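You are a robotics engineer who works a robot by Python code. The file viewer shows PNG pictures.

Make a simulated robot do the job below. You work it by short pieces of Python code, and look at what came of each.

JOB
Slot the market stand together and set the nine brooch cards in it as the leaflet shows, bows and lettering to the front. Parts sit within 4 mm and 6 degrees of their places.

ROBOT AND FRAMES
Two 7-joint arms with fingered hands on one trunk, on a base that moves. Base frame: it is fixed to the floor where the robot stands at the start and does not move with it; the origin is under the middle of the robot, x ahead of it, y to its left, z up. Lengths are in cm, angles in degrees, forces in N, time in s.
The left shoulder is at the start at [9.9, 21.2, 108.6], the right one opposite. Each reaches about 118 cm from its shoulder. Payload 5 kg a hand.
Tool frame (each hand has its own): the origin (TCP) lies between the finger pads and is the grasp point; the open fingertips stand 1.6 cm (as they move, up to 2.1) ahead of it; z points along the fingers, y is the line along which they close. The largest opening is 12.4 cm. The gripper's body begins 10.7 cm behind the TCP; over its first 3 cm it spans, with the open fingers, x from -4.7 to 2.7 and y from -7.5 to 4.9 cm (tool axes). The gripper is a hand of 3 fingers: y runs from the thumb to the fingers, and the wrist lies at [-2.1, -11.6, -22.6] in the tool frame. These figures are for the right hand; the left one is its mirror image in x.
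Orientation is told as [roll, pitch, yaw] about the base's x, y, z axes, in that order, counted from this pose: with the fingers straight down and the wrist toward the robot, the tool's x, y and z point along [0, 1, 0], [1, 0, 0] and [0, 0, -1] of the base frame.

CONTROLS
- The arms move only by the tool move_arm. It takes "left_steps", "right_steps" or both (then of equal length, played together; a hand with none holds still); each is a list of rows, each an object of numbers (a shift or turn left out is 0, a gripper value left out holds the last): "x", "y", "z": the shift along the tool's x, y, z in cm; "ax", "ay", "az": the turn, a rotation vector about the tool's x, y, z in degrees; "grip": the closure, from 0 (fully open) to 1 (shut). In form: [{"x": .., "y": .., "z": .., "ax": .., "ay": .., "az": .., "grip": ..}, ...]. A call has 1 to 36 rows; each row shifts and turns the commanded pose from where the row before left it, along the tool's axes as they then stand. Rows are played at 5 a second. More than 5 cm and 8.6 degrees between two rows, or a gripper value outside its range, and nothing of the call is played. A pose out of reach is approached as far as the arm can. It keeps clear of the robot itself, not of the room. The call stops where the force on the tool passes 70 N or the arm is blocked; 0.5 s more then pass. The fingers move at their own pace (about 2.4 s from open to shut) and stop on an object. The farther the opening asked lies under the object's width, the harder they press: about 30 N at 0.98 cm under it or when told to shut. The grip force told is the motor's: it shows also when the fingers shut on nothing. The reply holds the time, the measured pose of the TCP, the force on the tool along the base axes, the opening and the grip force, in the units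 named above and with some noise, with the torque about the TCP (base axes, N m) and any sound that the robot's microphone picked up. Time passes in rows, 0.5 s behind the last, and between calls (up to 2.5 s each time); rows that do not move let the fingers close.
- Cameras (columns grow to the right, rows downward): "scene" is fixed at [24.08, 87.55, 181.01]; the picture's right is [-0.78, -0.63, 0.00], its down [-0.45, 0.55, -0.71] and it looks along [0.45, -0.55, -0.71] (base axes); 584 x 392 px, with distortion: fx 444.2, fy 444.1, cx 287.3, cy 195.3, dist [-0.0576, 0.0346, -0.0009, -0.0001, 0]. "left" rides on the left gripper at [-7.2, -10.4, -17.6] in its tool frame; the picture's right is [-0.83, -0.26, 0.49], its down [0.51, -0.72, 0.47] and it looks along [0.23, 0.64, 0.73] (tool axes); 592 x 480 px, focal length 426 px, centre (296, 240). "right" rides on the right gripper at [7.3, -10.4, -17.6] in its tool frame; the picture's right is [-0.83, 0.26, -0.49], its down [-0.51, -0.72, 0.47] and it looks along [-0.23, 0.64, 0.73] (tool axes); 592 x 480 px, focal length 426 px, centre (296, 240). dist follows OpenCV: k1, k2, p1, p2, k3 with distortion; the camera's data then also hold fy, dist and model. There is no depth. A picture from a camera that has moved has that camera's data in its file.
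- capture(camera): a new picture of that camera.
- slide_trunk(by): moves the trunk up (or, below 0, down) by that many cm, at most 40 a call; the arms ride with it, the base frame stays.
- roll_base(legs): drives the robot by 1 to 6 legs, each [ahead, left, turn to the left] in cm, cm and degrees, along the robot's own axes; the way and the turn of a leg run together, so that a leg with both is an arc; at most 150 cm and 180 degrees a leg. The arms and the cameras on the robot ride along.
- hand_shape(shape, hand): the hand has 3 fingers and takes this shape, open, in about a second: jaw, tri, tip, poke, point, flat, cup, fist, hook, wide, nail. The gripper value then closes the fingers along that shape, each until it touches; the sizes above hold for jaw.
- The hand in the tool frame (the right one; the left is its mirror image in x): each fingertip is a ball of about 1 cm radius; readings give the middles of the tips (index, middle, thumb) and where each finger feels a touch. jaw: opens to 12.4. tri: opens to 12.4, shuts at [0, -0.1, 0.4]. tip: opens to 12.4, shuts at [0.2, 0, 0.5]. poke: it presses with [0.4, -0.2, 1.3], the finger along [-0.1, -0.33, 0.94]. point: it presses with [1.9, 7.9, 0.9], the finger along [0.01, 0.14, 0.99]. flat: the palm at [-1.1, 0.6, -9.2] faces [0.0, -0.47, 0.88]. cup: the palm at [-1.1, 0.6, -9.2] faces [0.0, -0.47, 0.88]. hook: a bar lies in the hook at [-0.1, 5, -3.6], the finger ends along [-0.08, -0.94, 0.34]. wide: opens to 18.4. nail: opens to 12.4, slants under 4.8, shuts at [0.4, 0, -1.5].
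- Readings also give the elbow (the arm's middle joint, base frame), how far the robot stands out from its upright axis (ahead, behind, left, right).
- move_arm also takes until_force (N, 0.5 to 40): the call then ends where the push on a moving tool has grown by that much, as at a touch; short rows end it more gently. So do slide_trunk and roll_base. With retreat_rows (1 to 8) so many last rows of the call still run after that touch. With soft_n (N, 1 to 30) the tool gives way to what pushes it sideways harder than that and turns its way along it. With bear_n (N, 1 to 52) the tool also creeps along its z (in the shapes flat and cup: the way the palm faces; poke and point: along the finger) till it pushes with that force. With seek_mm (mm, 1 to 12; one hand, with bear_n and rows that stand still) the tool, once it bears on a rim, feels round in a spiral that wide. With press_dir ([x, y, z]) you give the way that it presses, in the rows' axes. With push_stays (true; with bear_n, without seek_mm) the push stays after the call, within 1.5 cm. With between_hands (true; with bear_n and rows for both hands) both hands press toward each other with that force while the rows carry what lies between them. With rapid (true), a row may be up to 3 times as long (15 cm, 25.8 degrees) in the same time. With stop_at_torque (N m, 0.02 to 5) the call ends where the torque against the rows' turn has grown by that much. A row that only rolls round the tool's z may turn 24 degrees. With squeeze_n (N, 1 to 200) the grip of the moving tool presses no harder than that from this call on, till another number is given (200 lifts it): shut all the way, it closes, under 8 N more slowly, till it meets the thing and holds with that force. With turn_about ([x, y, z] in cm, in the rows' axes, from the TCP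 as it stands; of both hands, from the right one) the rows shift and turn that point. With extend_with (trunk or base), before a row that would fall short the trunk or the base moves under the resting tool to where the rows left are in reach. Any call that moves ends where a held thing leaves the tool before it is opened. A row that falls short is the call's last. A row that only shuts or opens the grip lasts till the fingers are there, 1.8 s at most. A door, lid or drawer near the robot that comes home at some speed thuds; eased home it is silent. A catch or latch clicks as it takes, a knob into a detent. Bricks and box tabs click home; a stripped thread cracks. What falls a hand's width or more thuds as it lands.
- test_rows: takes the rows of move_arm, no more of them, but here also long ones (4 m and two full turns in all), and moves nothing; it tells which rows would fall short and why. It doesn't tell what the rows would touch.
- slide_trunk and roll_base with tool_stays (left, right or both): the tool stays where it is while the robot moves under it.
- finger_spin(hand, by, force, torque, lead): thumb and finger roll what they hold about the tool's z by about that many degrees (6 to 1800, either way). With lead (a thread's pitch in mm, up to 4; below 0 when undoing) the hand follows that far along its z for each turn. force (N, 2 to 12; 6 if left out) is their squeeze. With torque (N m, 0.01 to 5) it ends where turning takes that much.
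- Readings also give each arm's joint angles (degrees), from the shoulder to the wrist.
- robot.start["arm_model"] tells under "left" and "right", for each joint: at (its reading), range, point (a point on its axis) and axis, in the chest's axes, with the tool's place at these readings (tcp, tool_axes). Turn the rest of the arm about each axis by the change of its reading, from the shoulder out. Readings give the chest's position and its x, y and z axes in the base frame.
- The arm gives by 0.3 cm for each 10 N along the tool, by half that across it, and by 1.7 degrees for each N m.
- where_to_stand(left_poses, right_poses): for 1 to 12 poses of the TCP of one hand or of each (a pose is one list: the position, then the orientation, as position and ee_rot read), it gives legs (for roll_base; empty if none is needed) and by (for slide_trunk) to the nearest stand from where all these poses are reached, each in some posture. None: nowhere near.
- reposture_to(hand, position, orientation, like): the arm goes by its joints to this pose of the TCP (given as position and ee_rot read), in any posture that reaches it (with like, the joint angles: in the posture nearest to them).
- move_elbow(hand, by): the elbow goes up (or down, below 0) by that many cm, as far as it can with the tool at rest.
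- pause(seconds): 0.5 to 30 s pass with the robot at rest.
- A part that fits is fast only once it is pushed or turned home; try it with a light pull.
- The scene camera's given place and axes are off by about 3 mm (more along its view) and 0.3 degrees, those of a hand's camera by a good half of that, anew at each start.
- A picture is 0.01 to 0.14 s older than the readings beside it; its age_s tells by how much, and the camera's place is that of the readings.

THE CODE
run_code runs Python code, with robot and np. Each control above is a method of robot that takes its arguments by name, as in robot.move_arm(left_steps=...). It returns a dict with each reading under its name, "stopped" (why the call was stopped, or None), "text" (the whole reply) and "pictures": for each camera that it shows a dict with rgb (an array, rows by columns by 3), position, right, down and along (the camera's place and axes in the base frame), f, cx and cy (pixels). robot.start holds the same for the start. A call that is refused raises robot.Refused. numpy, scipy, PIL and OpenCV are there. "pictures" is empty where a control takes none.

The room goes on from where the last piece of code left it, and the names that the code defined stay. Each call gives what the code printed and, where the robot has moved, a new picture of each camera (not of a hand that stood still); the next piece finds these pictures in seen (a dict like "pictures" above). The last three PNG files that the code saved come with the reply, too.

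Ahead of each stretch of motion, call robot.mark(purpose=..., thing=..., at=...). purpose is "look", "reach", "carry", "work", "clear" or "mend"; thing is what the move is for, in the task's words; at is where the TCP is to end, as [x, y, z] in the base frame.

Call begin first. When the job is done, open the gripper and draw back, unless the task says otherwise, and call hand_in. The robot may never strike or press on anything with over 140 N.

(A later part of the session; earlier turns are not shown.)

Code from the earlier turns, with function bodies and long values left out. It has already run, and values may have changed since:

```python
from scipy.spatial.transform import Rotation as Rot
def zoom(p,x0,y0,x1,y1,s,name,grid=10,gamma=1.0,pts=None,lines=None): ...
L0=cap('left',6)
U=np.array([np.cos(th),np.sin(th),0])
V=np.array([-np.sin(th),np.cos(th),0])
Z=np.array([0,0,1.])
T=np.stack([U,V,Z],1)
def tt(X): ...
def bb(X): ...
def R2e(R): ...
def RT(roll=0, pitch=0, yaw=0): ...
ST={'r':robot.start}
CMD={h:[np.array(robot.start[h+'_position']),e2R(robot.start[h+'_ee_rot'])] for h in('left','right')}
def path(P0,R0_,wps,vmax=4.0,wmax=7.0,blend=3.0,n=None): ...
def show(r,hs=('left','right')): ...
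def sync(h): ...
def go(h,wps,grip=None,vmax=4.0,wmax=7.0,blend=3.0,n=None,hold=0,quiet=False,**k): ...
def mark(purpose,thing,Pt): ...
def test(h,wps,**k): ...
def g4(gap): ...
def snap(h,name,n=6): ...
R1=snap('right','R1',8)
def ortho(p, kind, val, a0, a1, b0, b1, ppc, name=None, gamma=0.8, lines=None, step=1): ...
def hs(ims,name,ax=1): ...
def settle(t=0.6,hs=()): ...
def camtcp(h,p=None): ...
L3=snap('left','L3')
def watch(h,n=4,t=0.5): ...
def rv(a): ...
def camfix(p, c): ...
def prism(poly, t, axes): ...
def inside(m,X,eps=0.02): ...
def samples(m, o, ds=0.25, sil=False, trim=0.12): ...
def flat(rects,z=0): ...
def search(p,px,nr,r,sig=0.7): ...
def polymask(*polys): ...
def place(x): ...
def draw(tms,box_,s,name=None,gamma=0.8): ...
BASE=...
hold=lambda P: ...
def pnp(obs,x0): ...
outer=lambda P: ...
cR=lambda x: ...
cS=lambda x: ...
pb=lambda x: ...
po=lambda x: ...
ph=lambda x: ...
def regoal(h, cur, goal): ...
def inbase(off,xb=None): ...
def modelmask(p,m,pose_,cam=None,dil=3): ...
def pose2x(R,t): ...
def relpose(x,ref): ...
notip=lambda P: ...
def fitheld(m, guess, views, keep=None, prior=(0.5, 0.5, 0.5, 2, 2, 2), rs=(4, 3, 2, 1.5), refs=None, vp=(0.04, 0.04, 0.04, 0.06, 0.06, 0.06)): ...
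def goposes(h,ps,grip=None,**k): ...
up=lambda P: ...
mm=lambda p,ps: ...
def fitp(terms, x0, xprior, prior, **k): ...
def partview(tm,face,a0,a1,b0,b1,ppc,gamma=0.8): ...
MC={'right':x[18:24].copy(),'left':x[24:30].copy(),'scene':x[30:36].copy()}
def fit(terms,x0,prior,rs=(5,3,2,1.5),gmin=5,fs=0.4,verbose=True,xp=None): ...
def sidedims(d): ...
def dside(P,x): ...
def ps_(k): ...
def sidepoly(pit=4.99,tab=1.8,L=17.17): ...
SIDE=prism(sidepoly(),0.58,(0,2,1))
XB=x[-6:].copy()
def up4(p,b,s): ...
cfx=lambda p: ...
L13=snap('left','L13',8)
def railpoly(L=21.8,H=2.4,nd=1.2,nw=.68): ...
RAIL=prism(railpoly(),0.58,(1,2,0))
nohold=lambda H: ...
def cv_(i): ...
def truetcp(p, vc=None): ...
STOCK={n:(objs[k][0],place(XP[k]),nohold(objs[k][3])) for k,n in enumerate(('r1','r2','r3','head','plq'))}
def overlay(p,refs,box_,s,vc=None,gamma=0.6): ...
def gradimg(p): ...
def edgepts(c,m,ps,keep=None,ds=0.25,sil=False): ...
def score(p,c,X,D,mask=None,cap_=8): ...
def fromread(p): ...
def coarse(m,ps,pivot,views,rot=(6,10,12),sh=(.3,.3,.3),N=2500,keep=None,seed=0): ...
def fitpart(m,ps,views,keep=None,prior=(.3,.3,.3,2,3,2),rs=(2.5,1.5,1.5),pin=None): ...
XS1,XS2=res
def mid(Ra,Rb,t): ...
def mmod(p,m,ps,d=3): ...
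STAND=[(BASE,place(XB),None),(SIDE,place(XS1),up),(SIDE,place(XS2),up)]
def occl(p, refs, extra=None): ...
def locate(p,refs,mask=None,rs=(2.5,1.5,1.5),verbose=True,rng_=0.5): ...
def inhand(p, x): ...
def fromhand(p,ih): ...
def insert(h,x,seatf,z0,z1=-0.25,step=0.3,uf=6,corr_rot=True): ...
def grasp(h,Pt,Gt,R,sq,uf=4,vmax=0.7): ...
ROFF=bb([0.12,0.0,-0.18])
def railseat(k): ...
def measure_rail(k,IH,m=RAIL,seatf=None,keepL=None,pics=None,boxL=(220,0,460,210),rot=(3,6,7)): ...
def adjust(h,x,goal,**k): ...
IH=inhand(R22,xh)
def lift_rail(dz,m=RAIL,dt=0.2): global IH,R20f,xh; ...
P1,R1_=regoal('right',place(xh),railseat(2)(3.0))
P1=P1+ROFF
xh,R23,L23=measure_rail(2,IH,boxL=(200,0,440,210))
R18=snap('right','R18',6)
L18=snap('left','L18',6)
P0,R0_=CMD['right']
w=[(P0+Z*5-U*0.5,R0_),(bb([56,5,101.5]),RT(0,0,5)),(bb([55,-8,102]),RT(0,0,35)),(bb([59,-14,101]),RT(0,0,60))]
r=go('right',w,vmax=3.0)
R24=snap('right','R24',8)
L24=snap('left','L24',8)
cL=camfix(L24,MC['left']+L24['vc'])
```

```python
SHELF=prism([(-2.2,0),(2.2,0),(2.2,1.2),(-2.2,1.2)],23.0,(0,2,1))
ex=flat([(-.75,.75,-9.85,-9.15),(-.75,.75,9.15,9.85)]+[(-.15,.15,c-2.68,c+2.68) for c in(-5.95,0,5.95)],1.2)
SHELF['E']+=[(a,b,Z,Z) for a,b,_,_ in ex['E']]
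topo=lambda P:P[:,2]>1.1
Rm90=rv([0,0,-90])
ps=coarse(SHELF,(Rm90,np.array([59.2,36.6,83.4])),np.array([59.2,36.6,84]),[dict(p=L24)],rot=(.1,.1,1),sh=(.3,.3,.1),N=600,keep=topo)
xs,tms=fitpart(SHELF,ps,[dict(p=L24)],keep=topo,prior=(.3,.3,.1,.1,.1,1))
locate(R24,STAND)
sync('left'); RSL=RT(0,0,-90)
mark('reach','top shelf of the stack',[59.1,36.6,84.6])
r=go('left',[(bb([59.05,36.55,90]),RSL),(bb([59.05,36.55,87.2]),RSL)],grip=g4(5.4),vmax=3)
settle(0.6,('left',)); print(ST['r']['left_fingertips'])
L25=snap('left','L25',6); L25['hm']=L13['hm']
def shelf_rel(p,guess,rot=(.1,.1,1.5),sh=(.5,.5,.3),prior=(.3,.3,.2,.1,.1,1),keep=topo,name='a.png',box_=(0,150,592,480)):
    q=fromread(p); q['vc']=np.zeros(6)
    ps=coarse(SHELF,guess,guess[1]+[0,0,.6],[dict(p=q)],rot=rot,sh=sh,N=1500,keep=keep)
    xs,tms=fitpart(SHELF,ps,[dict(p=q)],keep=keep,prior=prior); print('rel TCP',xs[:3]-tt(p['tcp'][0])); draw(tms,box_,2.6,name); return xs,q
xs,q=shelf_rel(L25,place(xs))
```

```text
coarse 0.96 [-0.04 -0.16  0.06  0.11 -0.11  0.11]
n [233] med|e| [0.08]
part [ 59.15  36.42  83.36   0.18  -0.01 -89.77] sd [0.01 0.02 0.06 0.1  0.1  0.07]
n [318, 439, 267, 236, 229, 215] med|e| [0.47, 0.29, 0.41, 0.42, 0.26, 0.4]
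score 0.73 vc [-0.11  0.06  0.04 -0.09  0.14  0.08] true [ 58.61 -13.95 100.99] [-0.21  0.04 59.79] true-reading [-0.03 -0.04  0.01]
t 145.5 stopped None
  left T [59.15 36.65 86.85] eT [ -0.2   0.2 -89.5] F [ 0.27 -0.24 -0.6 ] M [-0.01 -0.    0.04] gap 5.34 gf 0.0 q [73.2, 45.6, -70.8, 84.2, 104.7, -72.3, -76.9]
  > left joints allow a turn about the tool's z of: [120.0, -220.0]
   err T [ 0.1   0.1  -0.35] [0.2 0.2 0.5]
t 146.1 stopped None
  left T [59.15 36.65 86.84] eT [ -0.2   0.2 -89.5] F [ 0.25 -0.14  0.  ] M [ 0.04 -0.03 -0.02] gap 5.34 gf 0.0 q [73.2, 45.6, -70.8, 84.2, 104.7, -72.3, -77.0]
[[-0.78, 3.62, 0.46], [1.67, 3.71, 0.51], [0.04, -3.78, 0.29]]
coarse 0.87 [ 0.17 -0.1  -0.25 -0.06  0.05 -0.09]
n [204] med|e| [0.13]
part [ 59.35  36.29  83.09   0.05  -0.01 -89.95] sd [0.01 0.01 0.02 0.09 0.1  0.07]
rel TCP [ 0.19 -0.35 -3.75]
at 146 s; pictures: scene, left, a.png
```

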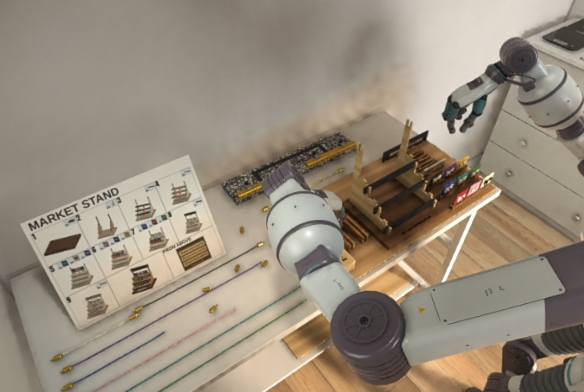

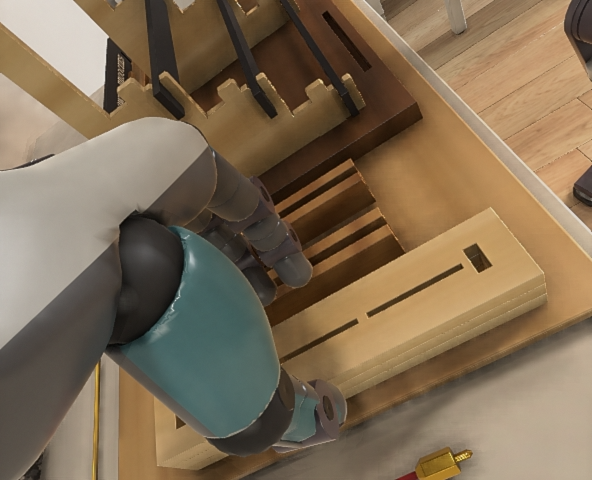

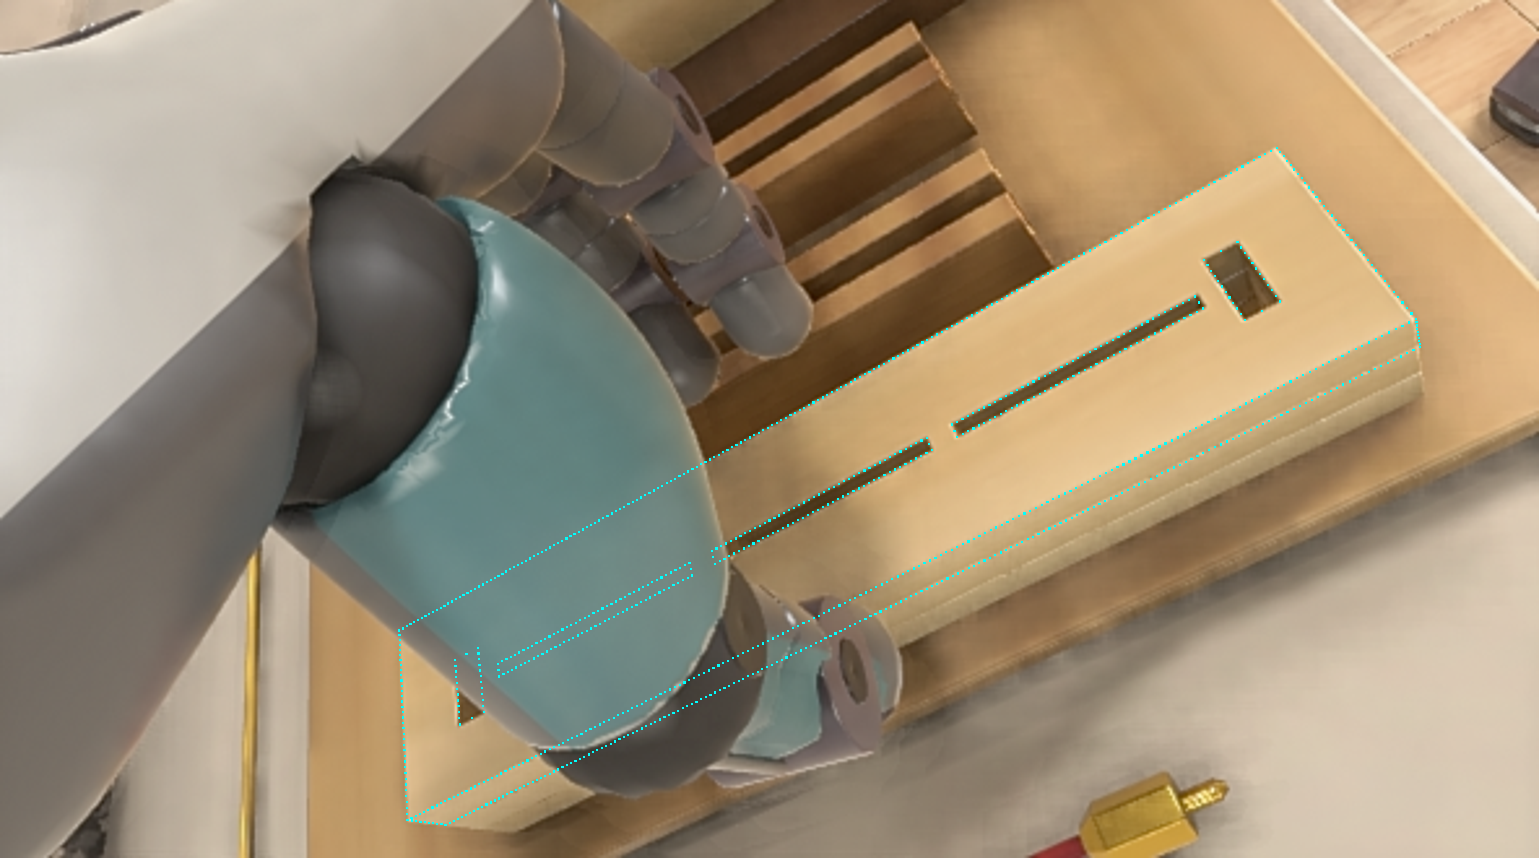

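```python
sync('left'); P0,_=CMD['left']
Pa=P0+bb([0.1,-0.3,-0.7]); Pb=P0+bb([0.1,-0.3,-2.42])
r=go('left',[(Pa,RSL),(Pb,RSL)],grip=g4(4.95),vmax=0.7,until_force=4); print(tt(Pb),r['left_fingertips'])
```

```text
t 148.2 stopped stopped in row 6 (left hand): the force on the tool changed by as much as was asked; the commanded pose now lies on the row's line, as far along as the tool got
  left T [59.3  36.38 84.7 ] eT [  0.2  -0.3 -90.1] F [1.4  1.32 0.9 ] M [-0.05 -0.    0.05] gap 4.84 gf 0.1 q [71.8, 44.5, -70.6, 82.3, 104.2, -71.5, -79.1]
  > left_touch: [-, [1.57, 4.32, 1.09], -]
  > left joints allow a turn about the tool's z of: [120.0, -220.0]
  > stopped in row 6 (left hand): the force on the tool changed by as much as was asked; the commanded pose now lies on the row's line, as far along as the tool got
[59.25 36.35 84.42] [[-0.77, 3.36, 0.55], [1.51, 3.41, 0.52], [-0.02, -3.51, 0.44]]
at 148 s; pictures: scene, left
```

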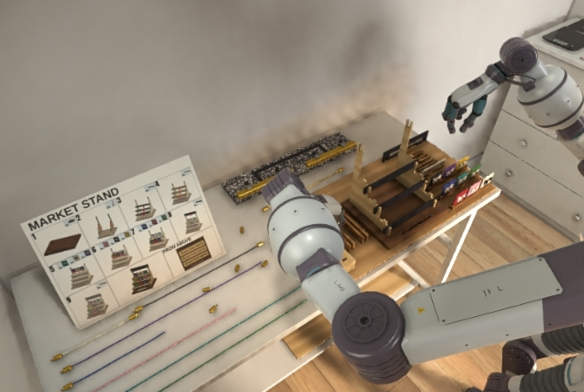

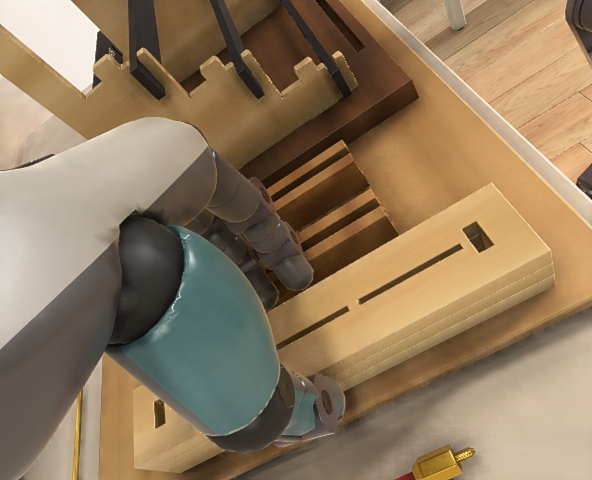

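```python
sync('left'); P0,_=CMD['left']
r=goposes('left',[(P0+bb([0,0.25,-0.1]),RSL),(P0+bb([0,0.27,-0.33]),RSL)],until_force=4); print(r['left_fingertips'])
r=robot.move_arm(left_steps=[{'grip':1.0}],squeeze_n=14); r=settle(0.6,('left',)); print(r['left_fingertips'])
L26=snap('left','L26',6); L26['hm']=L13['hm']
xs,q=shelf_rel(L26,place(xs),rot=(2,2,2),sh=(.2,.4,.2),prior=(.3,.3,.2,1,1,1))
```

```text
t 149.4 stopped None
  left T [59.26 36.55 84.62] eT [  0.4   0.  -90. ] F [-1.1   2.08  3.1 ] M [-0.09 -0.05  0.  ] gap 4.88 gf 0.0 q [71.7, 44.5, -70.5, 82.2, 104.0, -71.4, -79.3]
  > left_touch: [-, [1.62, 4.39, 0.81], -]
  > left joints allow a turn about the tool's z of: [120.0, -220.0]
[[-0.77, 3.36, 0.55], [1.51, 3.41, 0.52], [-0.02, -3.51, 0.44]]
t 151.4 stopped None
  left T [59.25 36.5  84.41] eT [  0.2   0.4 -90.1] F [ 0.22 -0.04  0.1 ] M [-0.04 -0.03  0.01] gap 3.81 gf 13.3 q [71.8, 44.4, -70.7, 82.3, 103.7, -71.4, -79.0]
  > left_touch: [[-0.8, 2.21, 0.52], [1.57, 2.2, 0.47], [-0.05, -2.18, 0.43]]
[[-0.79, 2.91, 0.52], [1.65, 3.02, 0.46], [0.02, -3.0, 0.33]]
coarse 0.89 [-0.14 -0.02  0.02  0.79  0.21 -0.15]
n [206] med|e| [0.12]
part [ 59.19  36.24  83.07   0.24   0.15 -89.94] sd [0.01 0.02 0.03 0.19 0.37 0.12]
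rel TCP [-0.05 -0.25 -1.34]
at 151 s; pictures: scene, left, a.png
```

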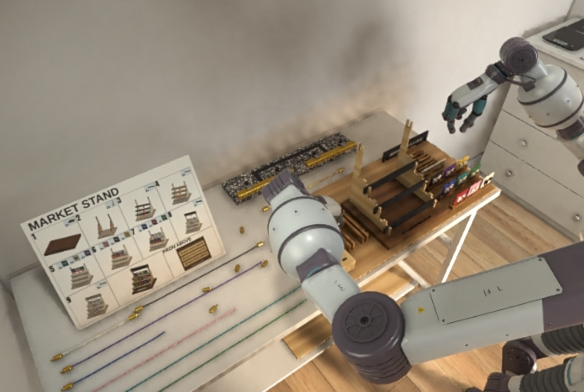

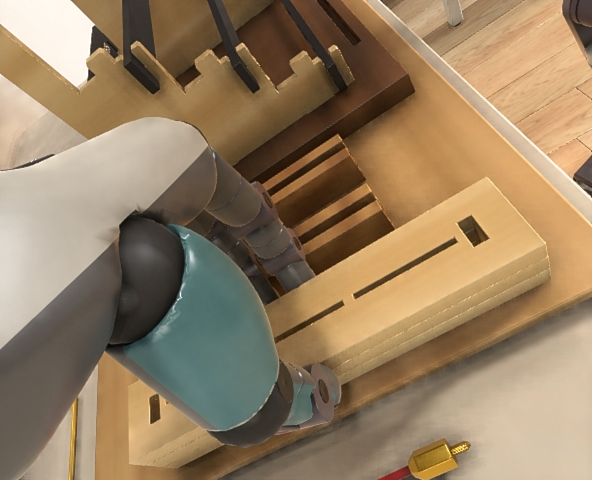

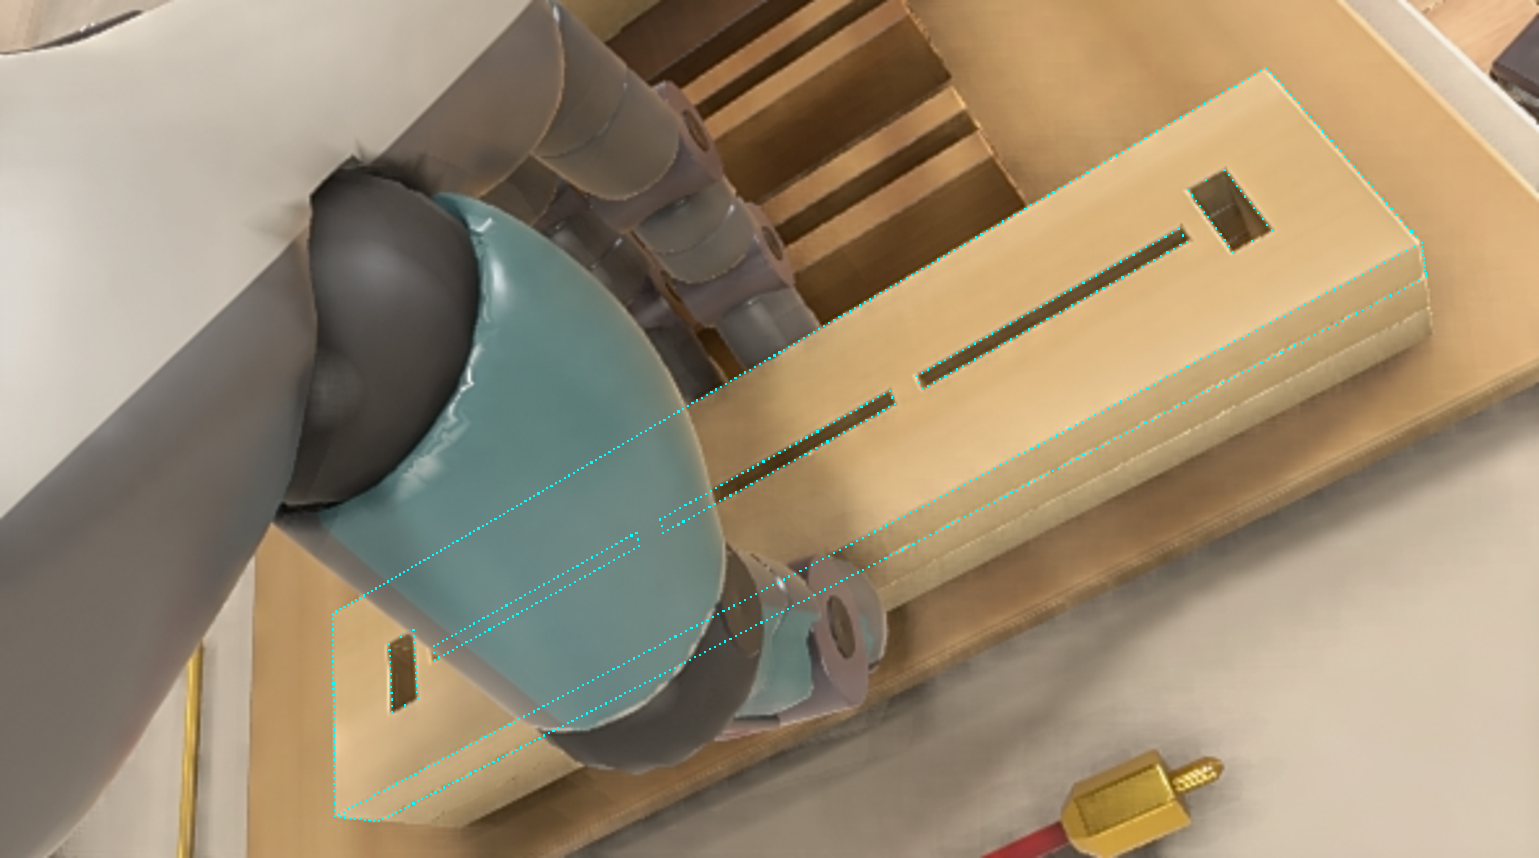

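```python
def shelfpose(k,th,x0=0.62,h=0.0,dv=0.0):
    Rb,tb=inbase([-2.93+x0+4.99*k,dv,2.99+3.98*k+h]); R=Rb@rv([0,-th,0]); return R,tb-R@np.array([-2.2,0,0])
sync('left'); P0,R0_=CMD['left']
xsh=np.r_[tt(P0)+[-0.12,0,-1.06],xs[3:]]; IH=inhand(q,xs)
mark('carry','first shelf',[51.3,10,88])
r=go('left',[(P0+Z*2.0+V*0.2,R0_)],vmax=1.0,until_force=8); print(r['left_fingertips'])
ST['r']=dict(ST['r']); 
dR=shelfpose(0,36,h=0.9)[0]@place(xsh)[0].T; P1=bb(dR@(tt(P0)-xsh[:3])+shelfpose(0,36,h=0.9)[1]); R1_=T@dR@T.T@R0_; print(tt(P1),R2e(T.T@R1_))
w=[(bb([57,37,92]),RT(0,0,-82)),(bb([50,34,93.5]),RT(0,-12,-25)),(bb([48.5,24,93.5]),mid(RT(0,-12,-25),R1_,0.85)),(bb([49.5,11.5,92.5]),R1_),(P1+Z*1.5,R1_),(P1,R1_)]
test('left',w,vmax=3,wmax=6)
# clearance of the shelf's corners along the path
Pi,Ri=R0_.T@(bb(xsh[:3])-P0),R0_.T@T@place(xsh)[0]
for P,R in path(*CMD['left'],w,3,6,2.5):
    C=np.array([tt(P+R@(Pi+Ri@np.array([a,b,0]))) for a in(-2.2,2.2) for b in(-11.5,11.5)]); print(tt(P),'right end',C[[0,2]].round(1).tolist())
```

```text
t 152.9 stopped None
  left T [59.17 36.77 86.42] eT [  0.3   0.4 -90.1] F [-0.29 -0.08 -0.6 ] M [ 0.02 -0.02 -0.02] gap 3.81 gf 13.7 q [72.6, 45.3, -70.0, 83.8, 103.9, -72.6, -77.7]
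  > left_touch: [[-0.86, 2.24, 0.6], [1.61, 2.24, 0.5], [-0.09, -2.22, 0.46]]
  > left joints allow a turn about the tool's z of: [120.0, -220.0]
   err T [-0.08  0.07  0.01] [-0.  -0.1 -0. ]
[[-0.79, 2.91, 0.52], [1.65, 3.02, 0.46], [0.02, -3.0, 0.33]]
[51.48 10.18 88.83] [  0.12 -35.93  -0.14]
25 every row is in reach
[58.89 36.75 87.31] right end [[47.2, 38.7, 86.3], [47.3, 34.3, 86.2]]
[58.16 36.84 89.11] right end [[46.4, 38.2, 88.1], [46.7, 33.8, 88.1]]
[57.52 36.88 90.51] right end [[45.7, 37.5, 89.5], [46.3, 33.1, 89.5]]
[56.86 36.77 91.36] right end [[45.1, 36.2, 90.2], [46.1, 31.9, 90.3]]
[56.03 36.53 92.  ] right end [[44.4, 34.8, 90.7], [45.8, 30.6, 90.9]]
[55.05 36.16 92.41] right end [[43.6, 33.2, 91.0], [45.5, 29.2, 91.3]]
[54.24 35.82 92.59] right end [[43.2, 31.7, 91.1], [45.4, 27.9, 91.5]]
[53.54 35.52 92.74] right end [[43.0, 30.3, 91.2], [45.6, 26.8, 91.6]]
[52.84 35.22 92.89] right end [[42.9, 29.0, 91.3], [45.8, 25.7, 91.9]]
[52.09 34.89 93.05] right end [[42.8, 27.7, 91.5], [46.0, 24.7, 92.1]]
[51.2  34.36 93.24] right end [[42.7, 26.2, 91.7], [46.2, 23.6, 92.4]]
[50.51 33.67 93.37] right end [[42.9, 24.7, 91.8], [46.6, 22.5, 92.7]]
[50.   32.83 93.46] right end [[43.3, 23.1, 92.0], [47.2, 21.3, 92.9]]
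[49.68 31.84 93.5 ] right end [[43.8, 21.6, 91.8], [47.8, 20.1, 93.0]]
[49.42 30.1  93.5 ] right end [[44.5, 19.5, 91.5], [48.4, 18.3, 93.1]]
[49.12 28.11 93.5 ] right end [[45.1, 17.1, 91.4], [49.0, 16.2, 93.2]]
[48.81 26.05 93.5 ] right end [[45.7, 14.8, 91.3], [49.6, 14.2, 93.4]]
[48.63 23.69 93.44] right end [[46.5, 12.2, 91.3], [50.2, 11.9, 93.6]]
[48.72 21.29 93.28] right end [[46.9, 9.8, 91.1], [50.5, 9.6, 93.5]]
[48.95 18.39 93.05] right end [[47.3, 6.8, 90.9], [50.9, 6.7, 93.4]]
[49.18 15.5  92.82] right end [[47.7, 3.9, 90.7], [51.3, 3.8, 93.2]]
[49.53 12.51 92.46] right end [[48.3, 0.9, 90.3], [51.9, 0.9, 92.9]]
[50.65 10.74 91.23] right end [[49.5, -0.9, 89.1], [53.0, -0.9, 91.7]]
[51.47 10.19 89.72] right end [[50.3, -1.4, 87.6], [53.9, -1.4, 90.2]]
[51.48 10.18 88.83] right end [[50.3, -1.4, 86.7], [53.9, -1.4, 89.3]]
at 153 s; pictures: scene, left
```

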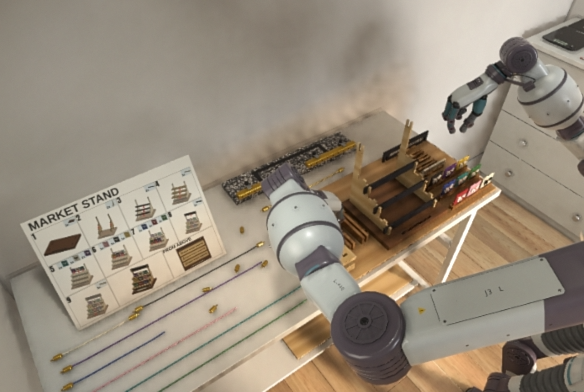

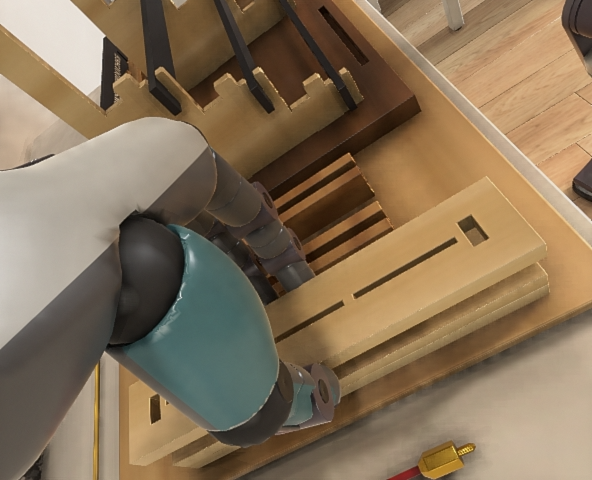

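```python
r=go('left',w,vmax=3,wmax=6,blend=2.5); print(tt(r['left_elbow']))
settle(0.7,('left',)); print(ST['r']['left_fingertips'])
L27=snap('left','L27',6); R27=snap('right','R27',6); R27['vc']=R24['vc']; L27['hm']=L13['hm']
zoom(R27,10,10,230,290,4.5,'a.png',grid=0,gamma=0.75)
```

```text
t 158.2 stopped None
  left T [51.24 10.12 89.04] eT [ -0.2 -36.   -0.2] F [ 0.08 -0.29 -1.3 ] M [ 0.03 -0.   -0.04] gap 3.78 gf 13.6 q [25.4, 31.8, -58.2, 128.6, -34.3, -59.5, 61.5]
  > left_touch: [[-0.89, 2.2, 0.53], [1.54, 2.18, 0.53], [-0.06, -2.14, 0.43]]
  > left joints allow a turn about the tool's z of: [310.0, -70.0]
   err T [-0.24 -0.06  0.21] [-0.26 -0.07 -0.25]
[ 0.43 45.48 92.69]
t 158.9 stopped None
  left T [51.24 10.13 89.07] eT [ -0.2 -36.   -0.2] F [ 0.25 -0.14 -0.5 ] M [ 0.02 -0.03 -0.03] gap 3.78 gf 13.7 q [25.4, 31.9, -58.2, 128.6, -34.2, -59.5, 61.5]
  > left_touch: [[-0.92, 2.21, 0.54], [1.46, 2.28, 0.45], [-0.11, -2.26, 0.39]]
[[-0.86, 2.85, 0.49], [1.49, 2.89, 0.48], [-0.05, -3.01, 0.44]]
at 159 s; pictures: scene, left, a.png
```

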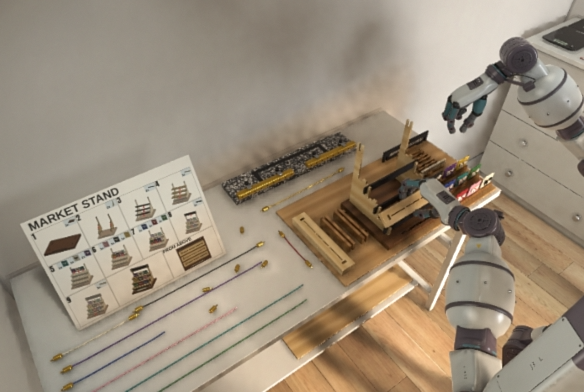

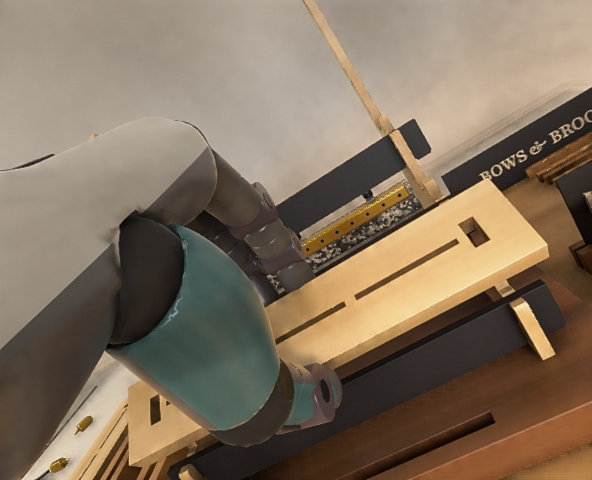

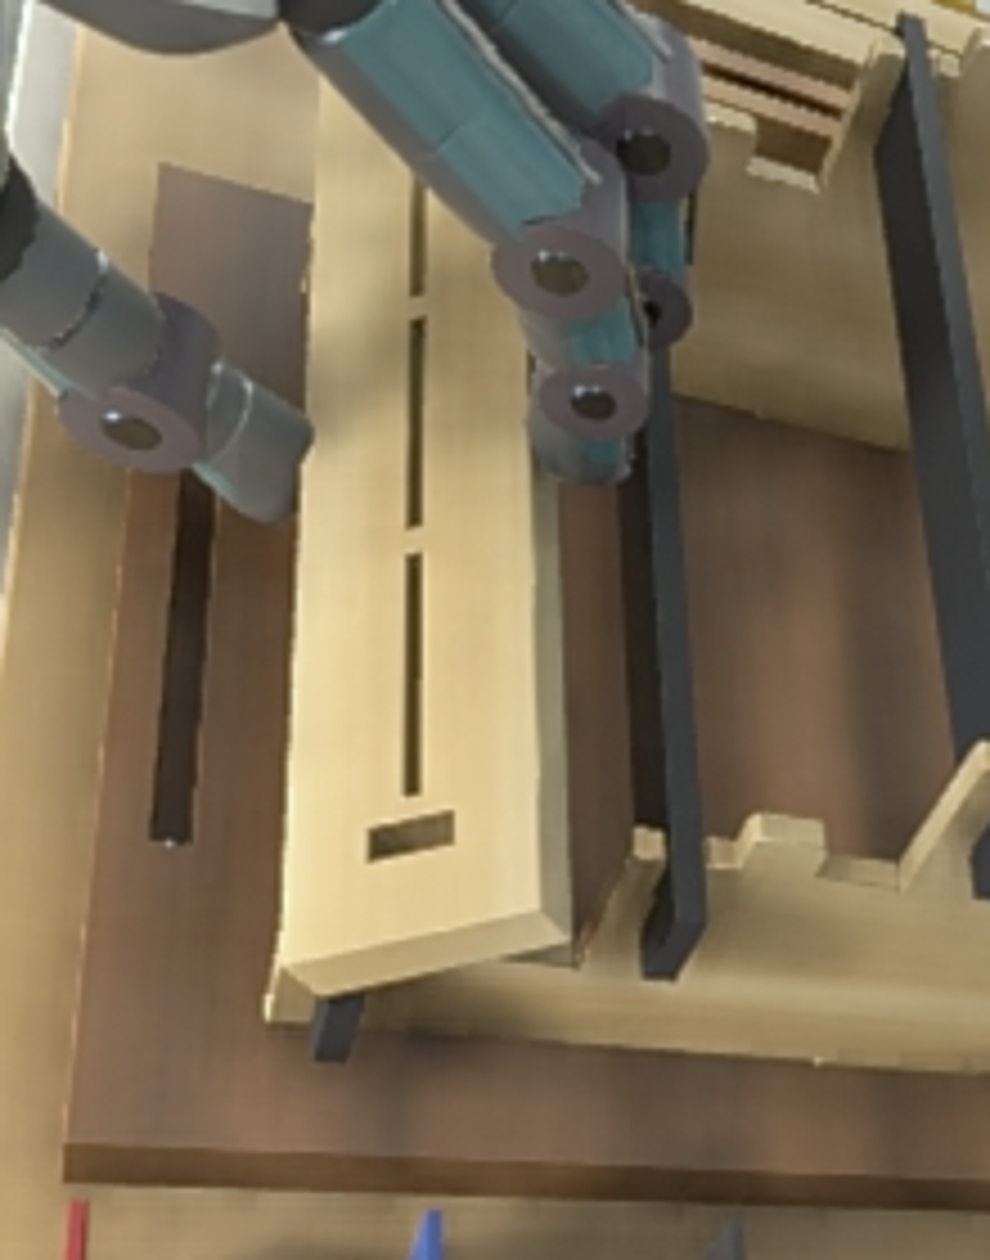

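```python
def standrefs(xb,s1,s2,n=3,dr=None):
    out=[(BASE,place(xb),None),(SIDE,place(s1),up),(SIDE,place(s2),up)]
    for k in range(n): out.append((RAIL,inbase([-1.88+4.99*k+(dr[3*k] if dr is not None else 0),(dr[3*k+1] if dr is not None else 0),2.95+3.98*k+(dr[3*k+2] if dr is not None else 0)],xb),None))
    return out
g0=fromhand(L27,IH)
locate(L27,STAND,mask=mmod(L27,SHELF,g0,6)); g0=fromhand(L27,IH)
views=[R24,L24,L27]; extra=[None,None,mmod(L27,SHELF,g0,6)]
terms=[]
for i,p in enumerate(views):
    p['sq']=True; p.pop('g0.7',None); ms=occl(p,STAND,extra[i])
    for j,(m,ps,k) in enumerate(STAND):
        f=[ps_(0),ps_(6),ps_(12)][j] if j<3 else (lambda x,k=j-3:inbase([-1.88+4.99*k+x[18+3*k],x[19+3*k],2.95+3.98*k+x[20+3*k]],x[:6]))
        terms.append(dict(p=p,m=m,pose=f,cam=lambda x,i=i,h=p['hand']:MC[h]+x[27+6*i:33+6*i],keep=k,mask=ms[j]))
x0=np.r_[XB,XS1,XS2,[0]*9,*[p['vc'] for p in views]]; xp=x0.copy(); xp[27:]=0
x,sd=fit(terms,x0,[.05,.05,.02,.02,.02,.2]+[.1,.1,.1,1,.3,.3]*2+[.1]*9+[.15]*18,rs=(2.5,1.5,1.5),xp=xp)
print(x[:18].reshape(-1,6),x[18:27],x[27:].reshape(-1,6)); print(relpose(x[6:12],inbase([-2.93,-9.5,0],x[:6])),relpose(x[12:18],inbase([-2.93,9.5,0],x[:6])))
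XB,XS1,XS2,DR=x[:6].copy(),x[6:12].copy(),x[12:18].copy(),x[18:27].copy(); STAND=standrefs(XB,XS1,XS2,3,DR)
for i,p in enumerate(views): p['vc']=x[27+6*i:33+6*i].copy()
R27['vc']=R24['vc']
mfing=polymask([(0,0),(170,0),(168,90),(150,120),(122,120),(120,70),(80,30),(84,128),(0,128)])
vs=[dict(p=L27),dict(p=R27,mask=mfing)]
g0=coarse(SHELF,fromhand(L27,IH),g0[1],vs,rot=(1,2,1),sh=(.3,.3,.3),N=1000)
xh,tms=fitpart(SHELF,g0,vs,prior=(.3,.3,.3,1,2,1),rs=(2,1.5))
def shelfrel(x,k):
    Rb,tb=inbase([-2.93+4.99*k,0,2.99+3.98*k]); R,t=place(x)
    f=[Rb.T@(t+R@np.array([-2.2,s*9.5,0])-tb) for s in(-1,1)]; a=np.degrees(Rot.from_matrix(Rb.T@R).as_rotvec())
    print('foot R',f[0],'foot L',f[1],'tilt',-a[1].round(1)); return f
shelfrel(xh,0)
hs([overlay(L27,[(SHELF,place(xh),None)]+STAND,(110,90,592,480),2.2,L27['vc'],0.8),overlay(R27,[(SHELF,place(xh),None)]+STAND,(10,10,260,290),3.1,R27['vc'],0.8)],'a.png')
```

```text
n [94, 208, 0, 176, 0, 108] med|e| [0.68, 1.01, None, 0.51, None, 0.21]
score 0.75 vc [-0. -0.  0.  0.  0.  0.] true [51.2  10.13 89.07] [ -0.2  -35.77  -0.19] true-reading [-0.04 -0.   -0.  ]
n [314, 439, 268, 239, 232, 214, 274, 297, 298, 167, 243, 204, 96, 244, 0, 177, 0, 109] med|e| [0.27, 0.25, 0.26, 0.26, 0.24, 0.25, 0.16, 0.35, 0.31, 0.18, 0.18, 0.22, 0.31, 0.28, None, 0.33, None, 0.29]
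[[52.6  10.05 82.79 -0.11 -0.08  0.11]
 [49.79  0.54 82.8   0.1   0.13  0.14]
 [49.75 19.52 82.8  -0.03  0.14  0.  ]] [ 0.13 -0.1  -0.    0.1   0.    0.01  0.04 -0.13  0.04] [[ 0.04 -0.01  0.04 -0.17  0.01  0.01]
 [ 0.    0.07  0.01 -0.02  0.07  0.05]
 [ 0.01 -0.07 -0.04 -0.01  0.   -0.01]]
(array([ 0.1 , -0.01, -0.  ]), array([0.21, 0.21, 0.03])) (array([ 0.1 , -0.03,  0.04]), array([ 0.08,  0.22, -0.1 ]))
coarse 0.97 [-0.1  -0.03 -0.03  0.05 -0.08  0.23]
n [275, 279] med|e| [0.19, 0.21]
part [ 52.09  10.    88.15  -0.38 -36.01   0.05] sd [0.01 0.01 0.01 0.05 0.19 0.04]
foot R [ 0.62 -9.56  1.12] foot L [0.67 9.43 1.04] tilt 35.9
at 159 s; pictures: a.png
```

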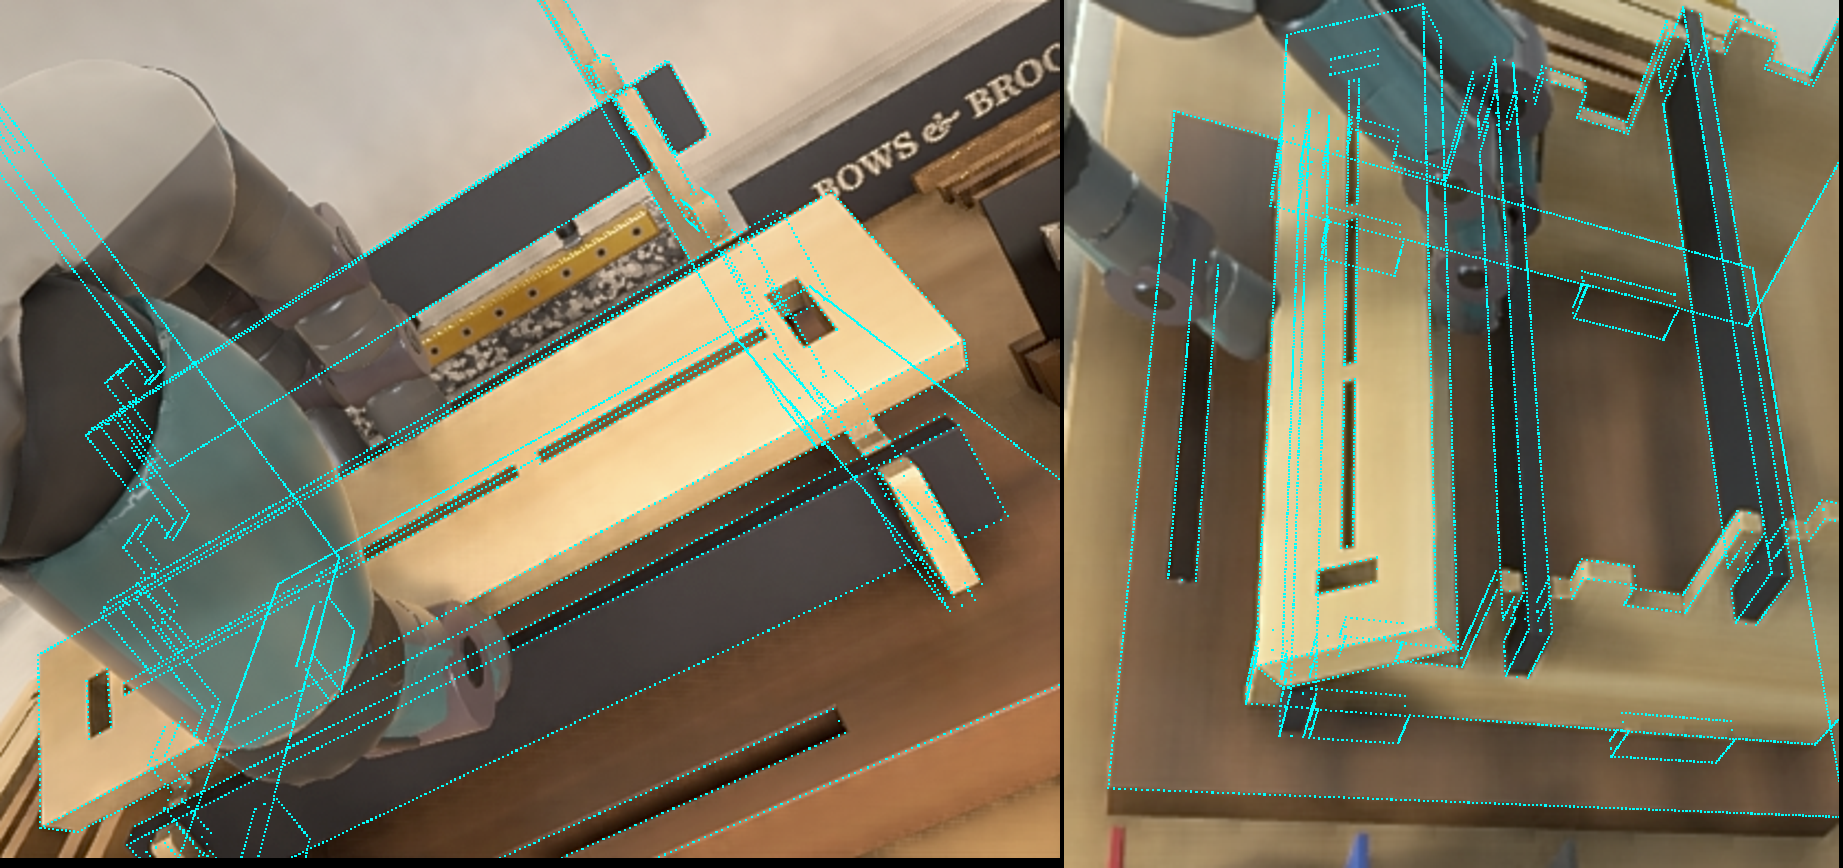

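```python
SO=np.array([-2.83,-0.02,0.01])
def shelfpose(k,th,x0=0.6,h=0.0,dv=0.0):
    Rb,tb=inbase(SO+[x0+4.99*k,dv,2.99+3.98*k+h]); R=Rb@rv([0,-th,0]); return R,tb-R@np.array([-2.2,0,0])
def shelfrel(x,k):
    Rb,tb=inbase(SO+[4.99*k,0,2.99+3.98*k]); R,t=place(x)
    f=[Rb.T@(t+R@np.array([-2.2,s*9.5,0])-tb) for s in(-1,1)]; a=np.degrees(Rot.from_matrix(Rb.T@R).as_rotvec())
    print('foot R',f[0],'foot L',f[1],'tilt',-a[1].round(1)); return f
IH=inhand(L27,xh)
def measure_shelf(k,mask=None,rot=(1,2,1),boxR=(10,10,260,290),guess=None):
    Lp=snap('left','tmpL',6); Rp=snap('right','tmpR',6); Rp['vc']=R24['vc']; Lp['hm']=L13['hm']
    locate(Lp,STAND,mask=mmod(Lp,SHELF,guess or fromhand(Lp,IH),8))
    vs=[dict(p=Lp),dict(p=Rp,mask=mask)]; g0=guess or fromhand(Lp,IH)
    g0=coarse(SHELF,g0,g0[1],vs,rot=rot,sh=(.3,.3,.3),N=1000)
    xh,tms=fitpart(SHELF,g0,vs,prior=(.3,.3,.3,1,2,1),rs=(2,1.5)); shelfrel(xh,k)
    hs([overlay(Lp,[(SHELF,place(xh),None)]+STAND[1:3],(110,90,592,480),2.2,Lp['vc'],0.8),overlay(Rp,[(SHELF,place(xh),None)],boxR,3.1,Rp['vc'],0.8)],'a.png')
    return xh,Lp,Rp
insert('left',xh,lambda z:shelfpose(0,35,0.58,z),0.7,z1=-0.05,step=0.2,uf=2.5)
xh,L28,R28=measure_shelf(0,np.roll(mfing,5,0)|mfing)
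```

```text
t 160.3 stopped None
  left T [51.47 10.29 88.04] eT [  0.3 -34.8  -0.1] F [-0.39 -0.11 -0.3 ] M [-0.02 -0.02  0.  ] gap 3.78 gf 14.1 q [25.4, 31.5, -58.1, 127.5, -33.5, -59.7, 61.0]
  > left_touch: [[-0.89, 2.19, 0.56], [1.55, 2.25, 0.53], [-0.08, -2.13, 0.44]]
  > left joints allow a turn about the tool's z of: [310.0, -70.0]
t 160.8 stopped None
  left T [51.47 10.29 88.04] eT [  0.3 -34.8  -0.1] F [-0.42  0.4  -1.1 ] M [-0.02  0.    0.01] gap 3.78 gf 13.8 q [25.4, 31.5, -58.1, 127.5, -33.5, -59.7, 61.0]
  > left_touch: [[-0.93, 2.25, 0.48], [1.52, 2.19, 0.4], [-0.05, -2.24, 0.39]]
TCP - seated [0.16 0.12 0.06]
n [111, 216, 6, 75, 62, 111] med|e| [0.32, 0.27, 1.2, 0.25, 0.2, 0.2]
score 0.78 vc [ 0.   -0.08 -0.06  0.01  0.03  0.04] true [51.44 10.27 88.07] [  0.31 -34.64  -0.21] true-reading [-0.03 -0.02  0.03]
coarse 0.97 [-0.03 -0.03  0.02 -0.1  -0.06 -0.05]
n [274, 287] med|e| [0.24, 0.2]
part [ 52.3   10.21  87.1    0.18 -34.91   0.32] sd [0.01 0.01 0.01 0.05 0.19 0.04]
foot R [ 0.77 -9.34  0.02] foot L [0.69 9.66 0.08] tilt 34.8
at 161 s; pictures: scene, left, a.png
```

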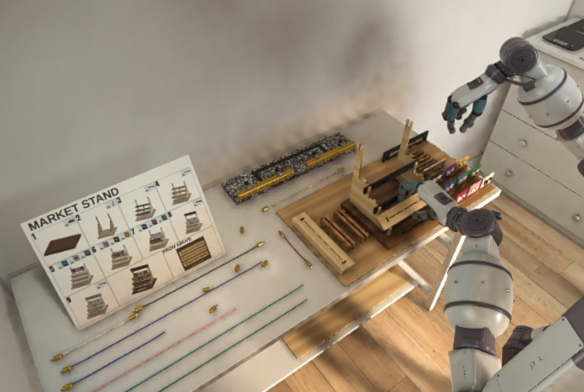

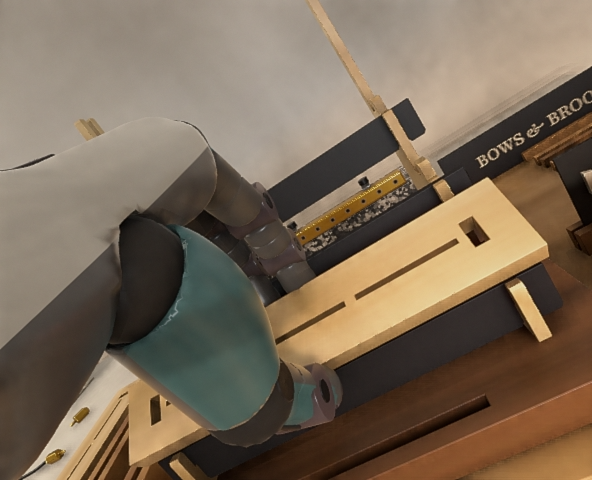

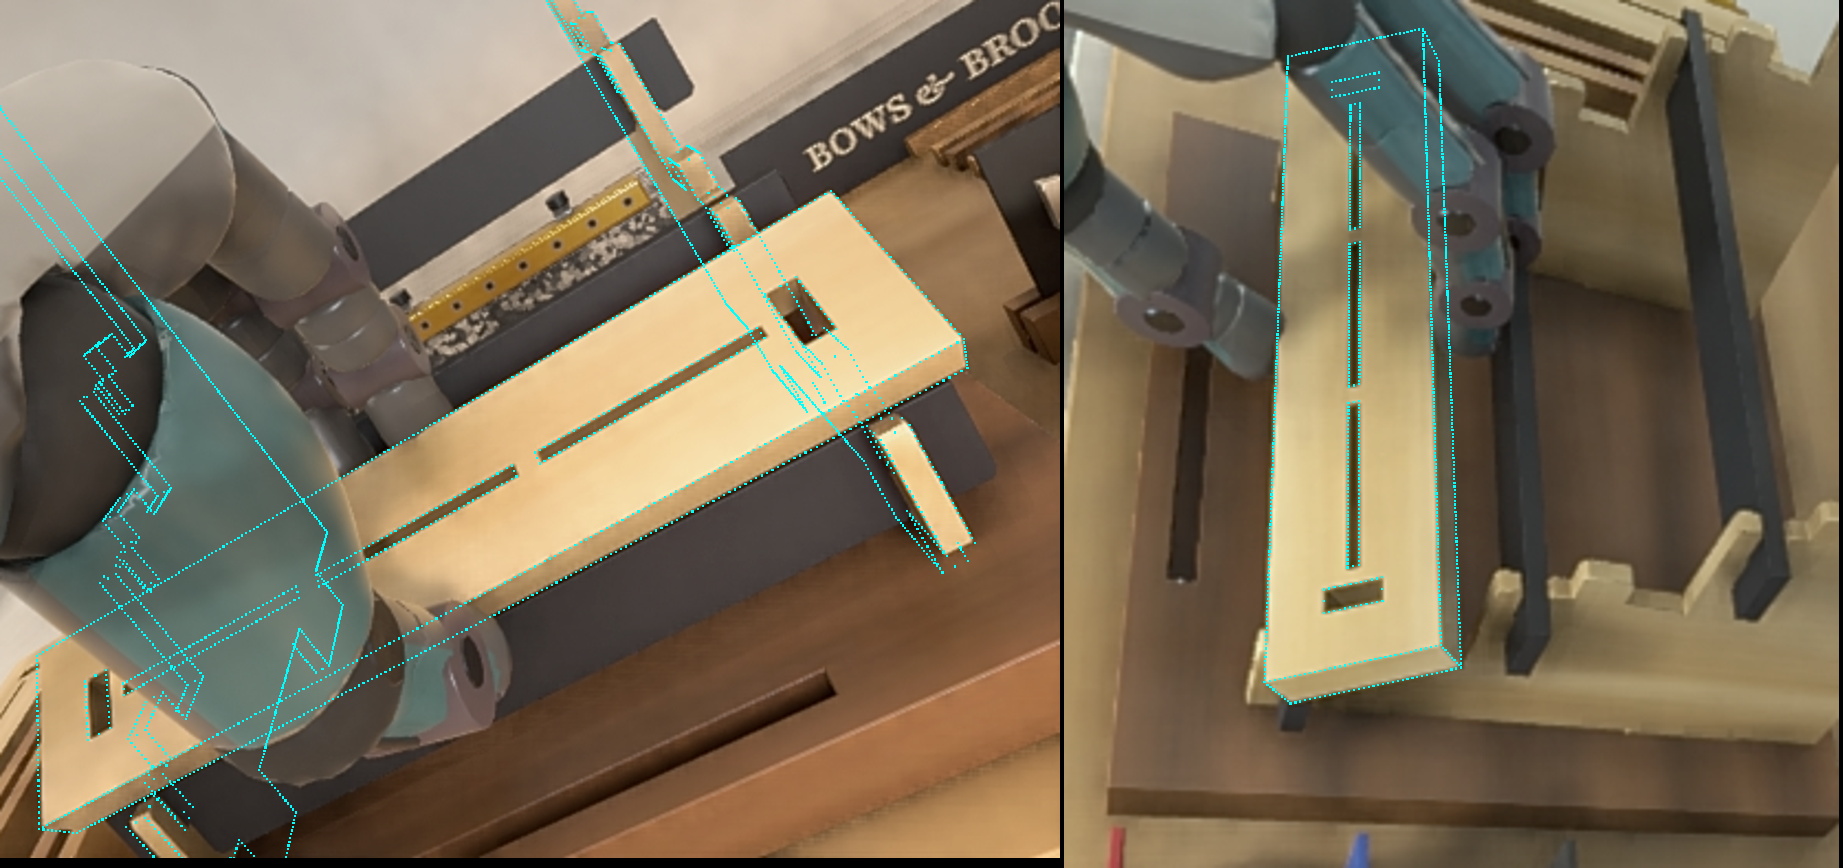

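```python
adjust('left',xh,shelfpose(0,33,0.57,0.0),until_force=3); show(ST['r'],('left',))
xh,L28,R28=measure_shelf(0,np.roll(mfing,5,0)|mfing)
```

```text
t 161.7 stopped None
  left T [51.19 10.19 87.83] eT [  0.3 -33.   -0.1] F [0.51 0.04 0.  ] M [0.02 0.02 0.03] gap 3.76 gf 14.4 q [26.0, 31.3, -58.1, 127.8, -31.1, -61.2, 59.7]
  > left_touch: [[-0.84, 2.19, 0.54], [1.5, 2.26, 0.47], [-0.07, -2.13, 0.44]]
  > left joints allow a turn about the tool's z of: [310.0, -70.0]
   err T [-0.18  0.06 -0.13] [ 0.21 -0.03  0.24]
t 162.2 stopped None
  left T [51.19 10.18 87.83] eT [  0.3 -33.   -0.1] F [0.04 0.22 0.4 ] M [ 0.01 -0.01 -0.01] gap 3.76 gf 14.8 q [26.0, 31.3, -58.1, 127.8, -31.1, -61.2, 59.7]
  > left_touch: [[-0.85, 2.22, 0.46], [1.53, 2.27, 0.45], [-0.13, -2.2, 0.4]]
n [120, 211, 19, 69, 67, 112] med|e| [0.41, 0.38, 0.52, 0.4, 0.38, 0.26]
score 0.79 vc [-0.05 -0.02  0.04 -0.04  0.05 -0.09] true [51.28 10.15 87.91] [  0.02 -32.76   0.09] true-reading [ 0.09 -0.03  0.08]
coarse 0.97 [ 0.04 -0.03  0.    0.13  0.27  0.36]
n [278, 291] med|e| [0.21, 0.17]
part [ 52.13  10.05  86.91   0.32 -32.88   0.79] sd [0.01 0.01 0.01 0.04 0.19 0.04]
foot R [ 0.64 -9.51 -0.1 ] foot L [ 0.4   9.49 -0.04] tilt 32.8
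at 162 s; pictures: scene, a.png
```

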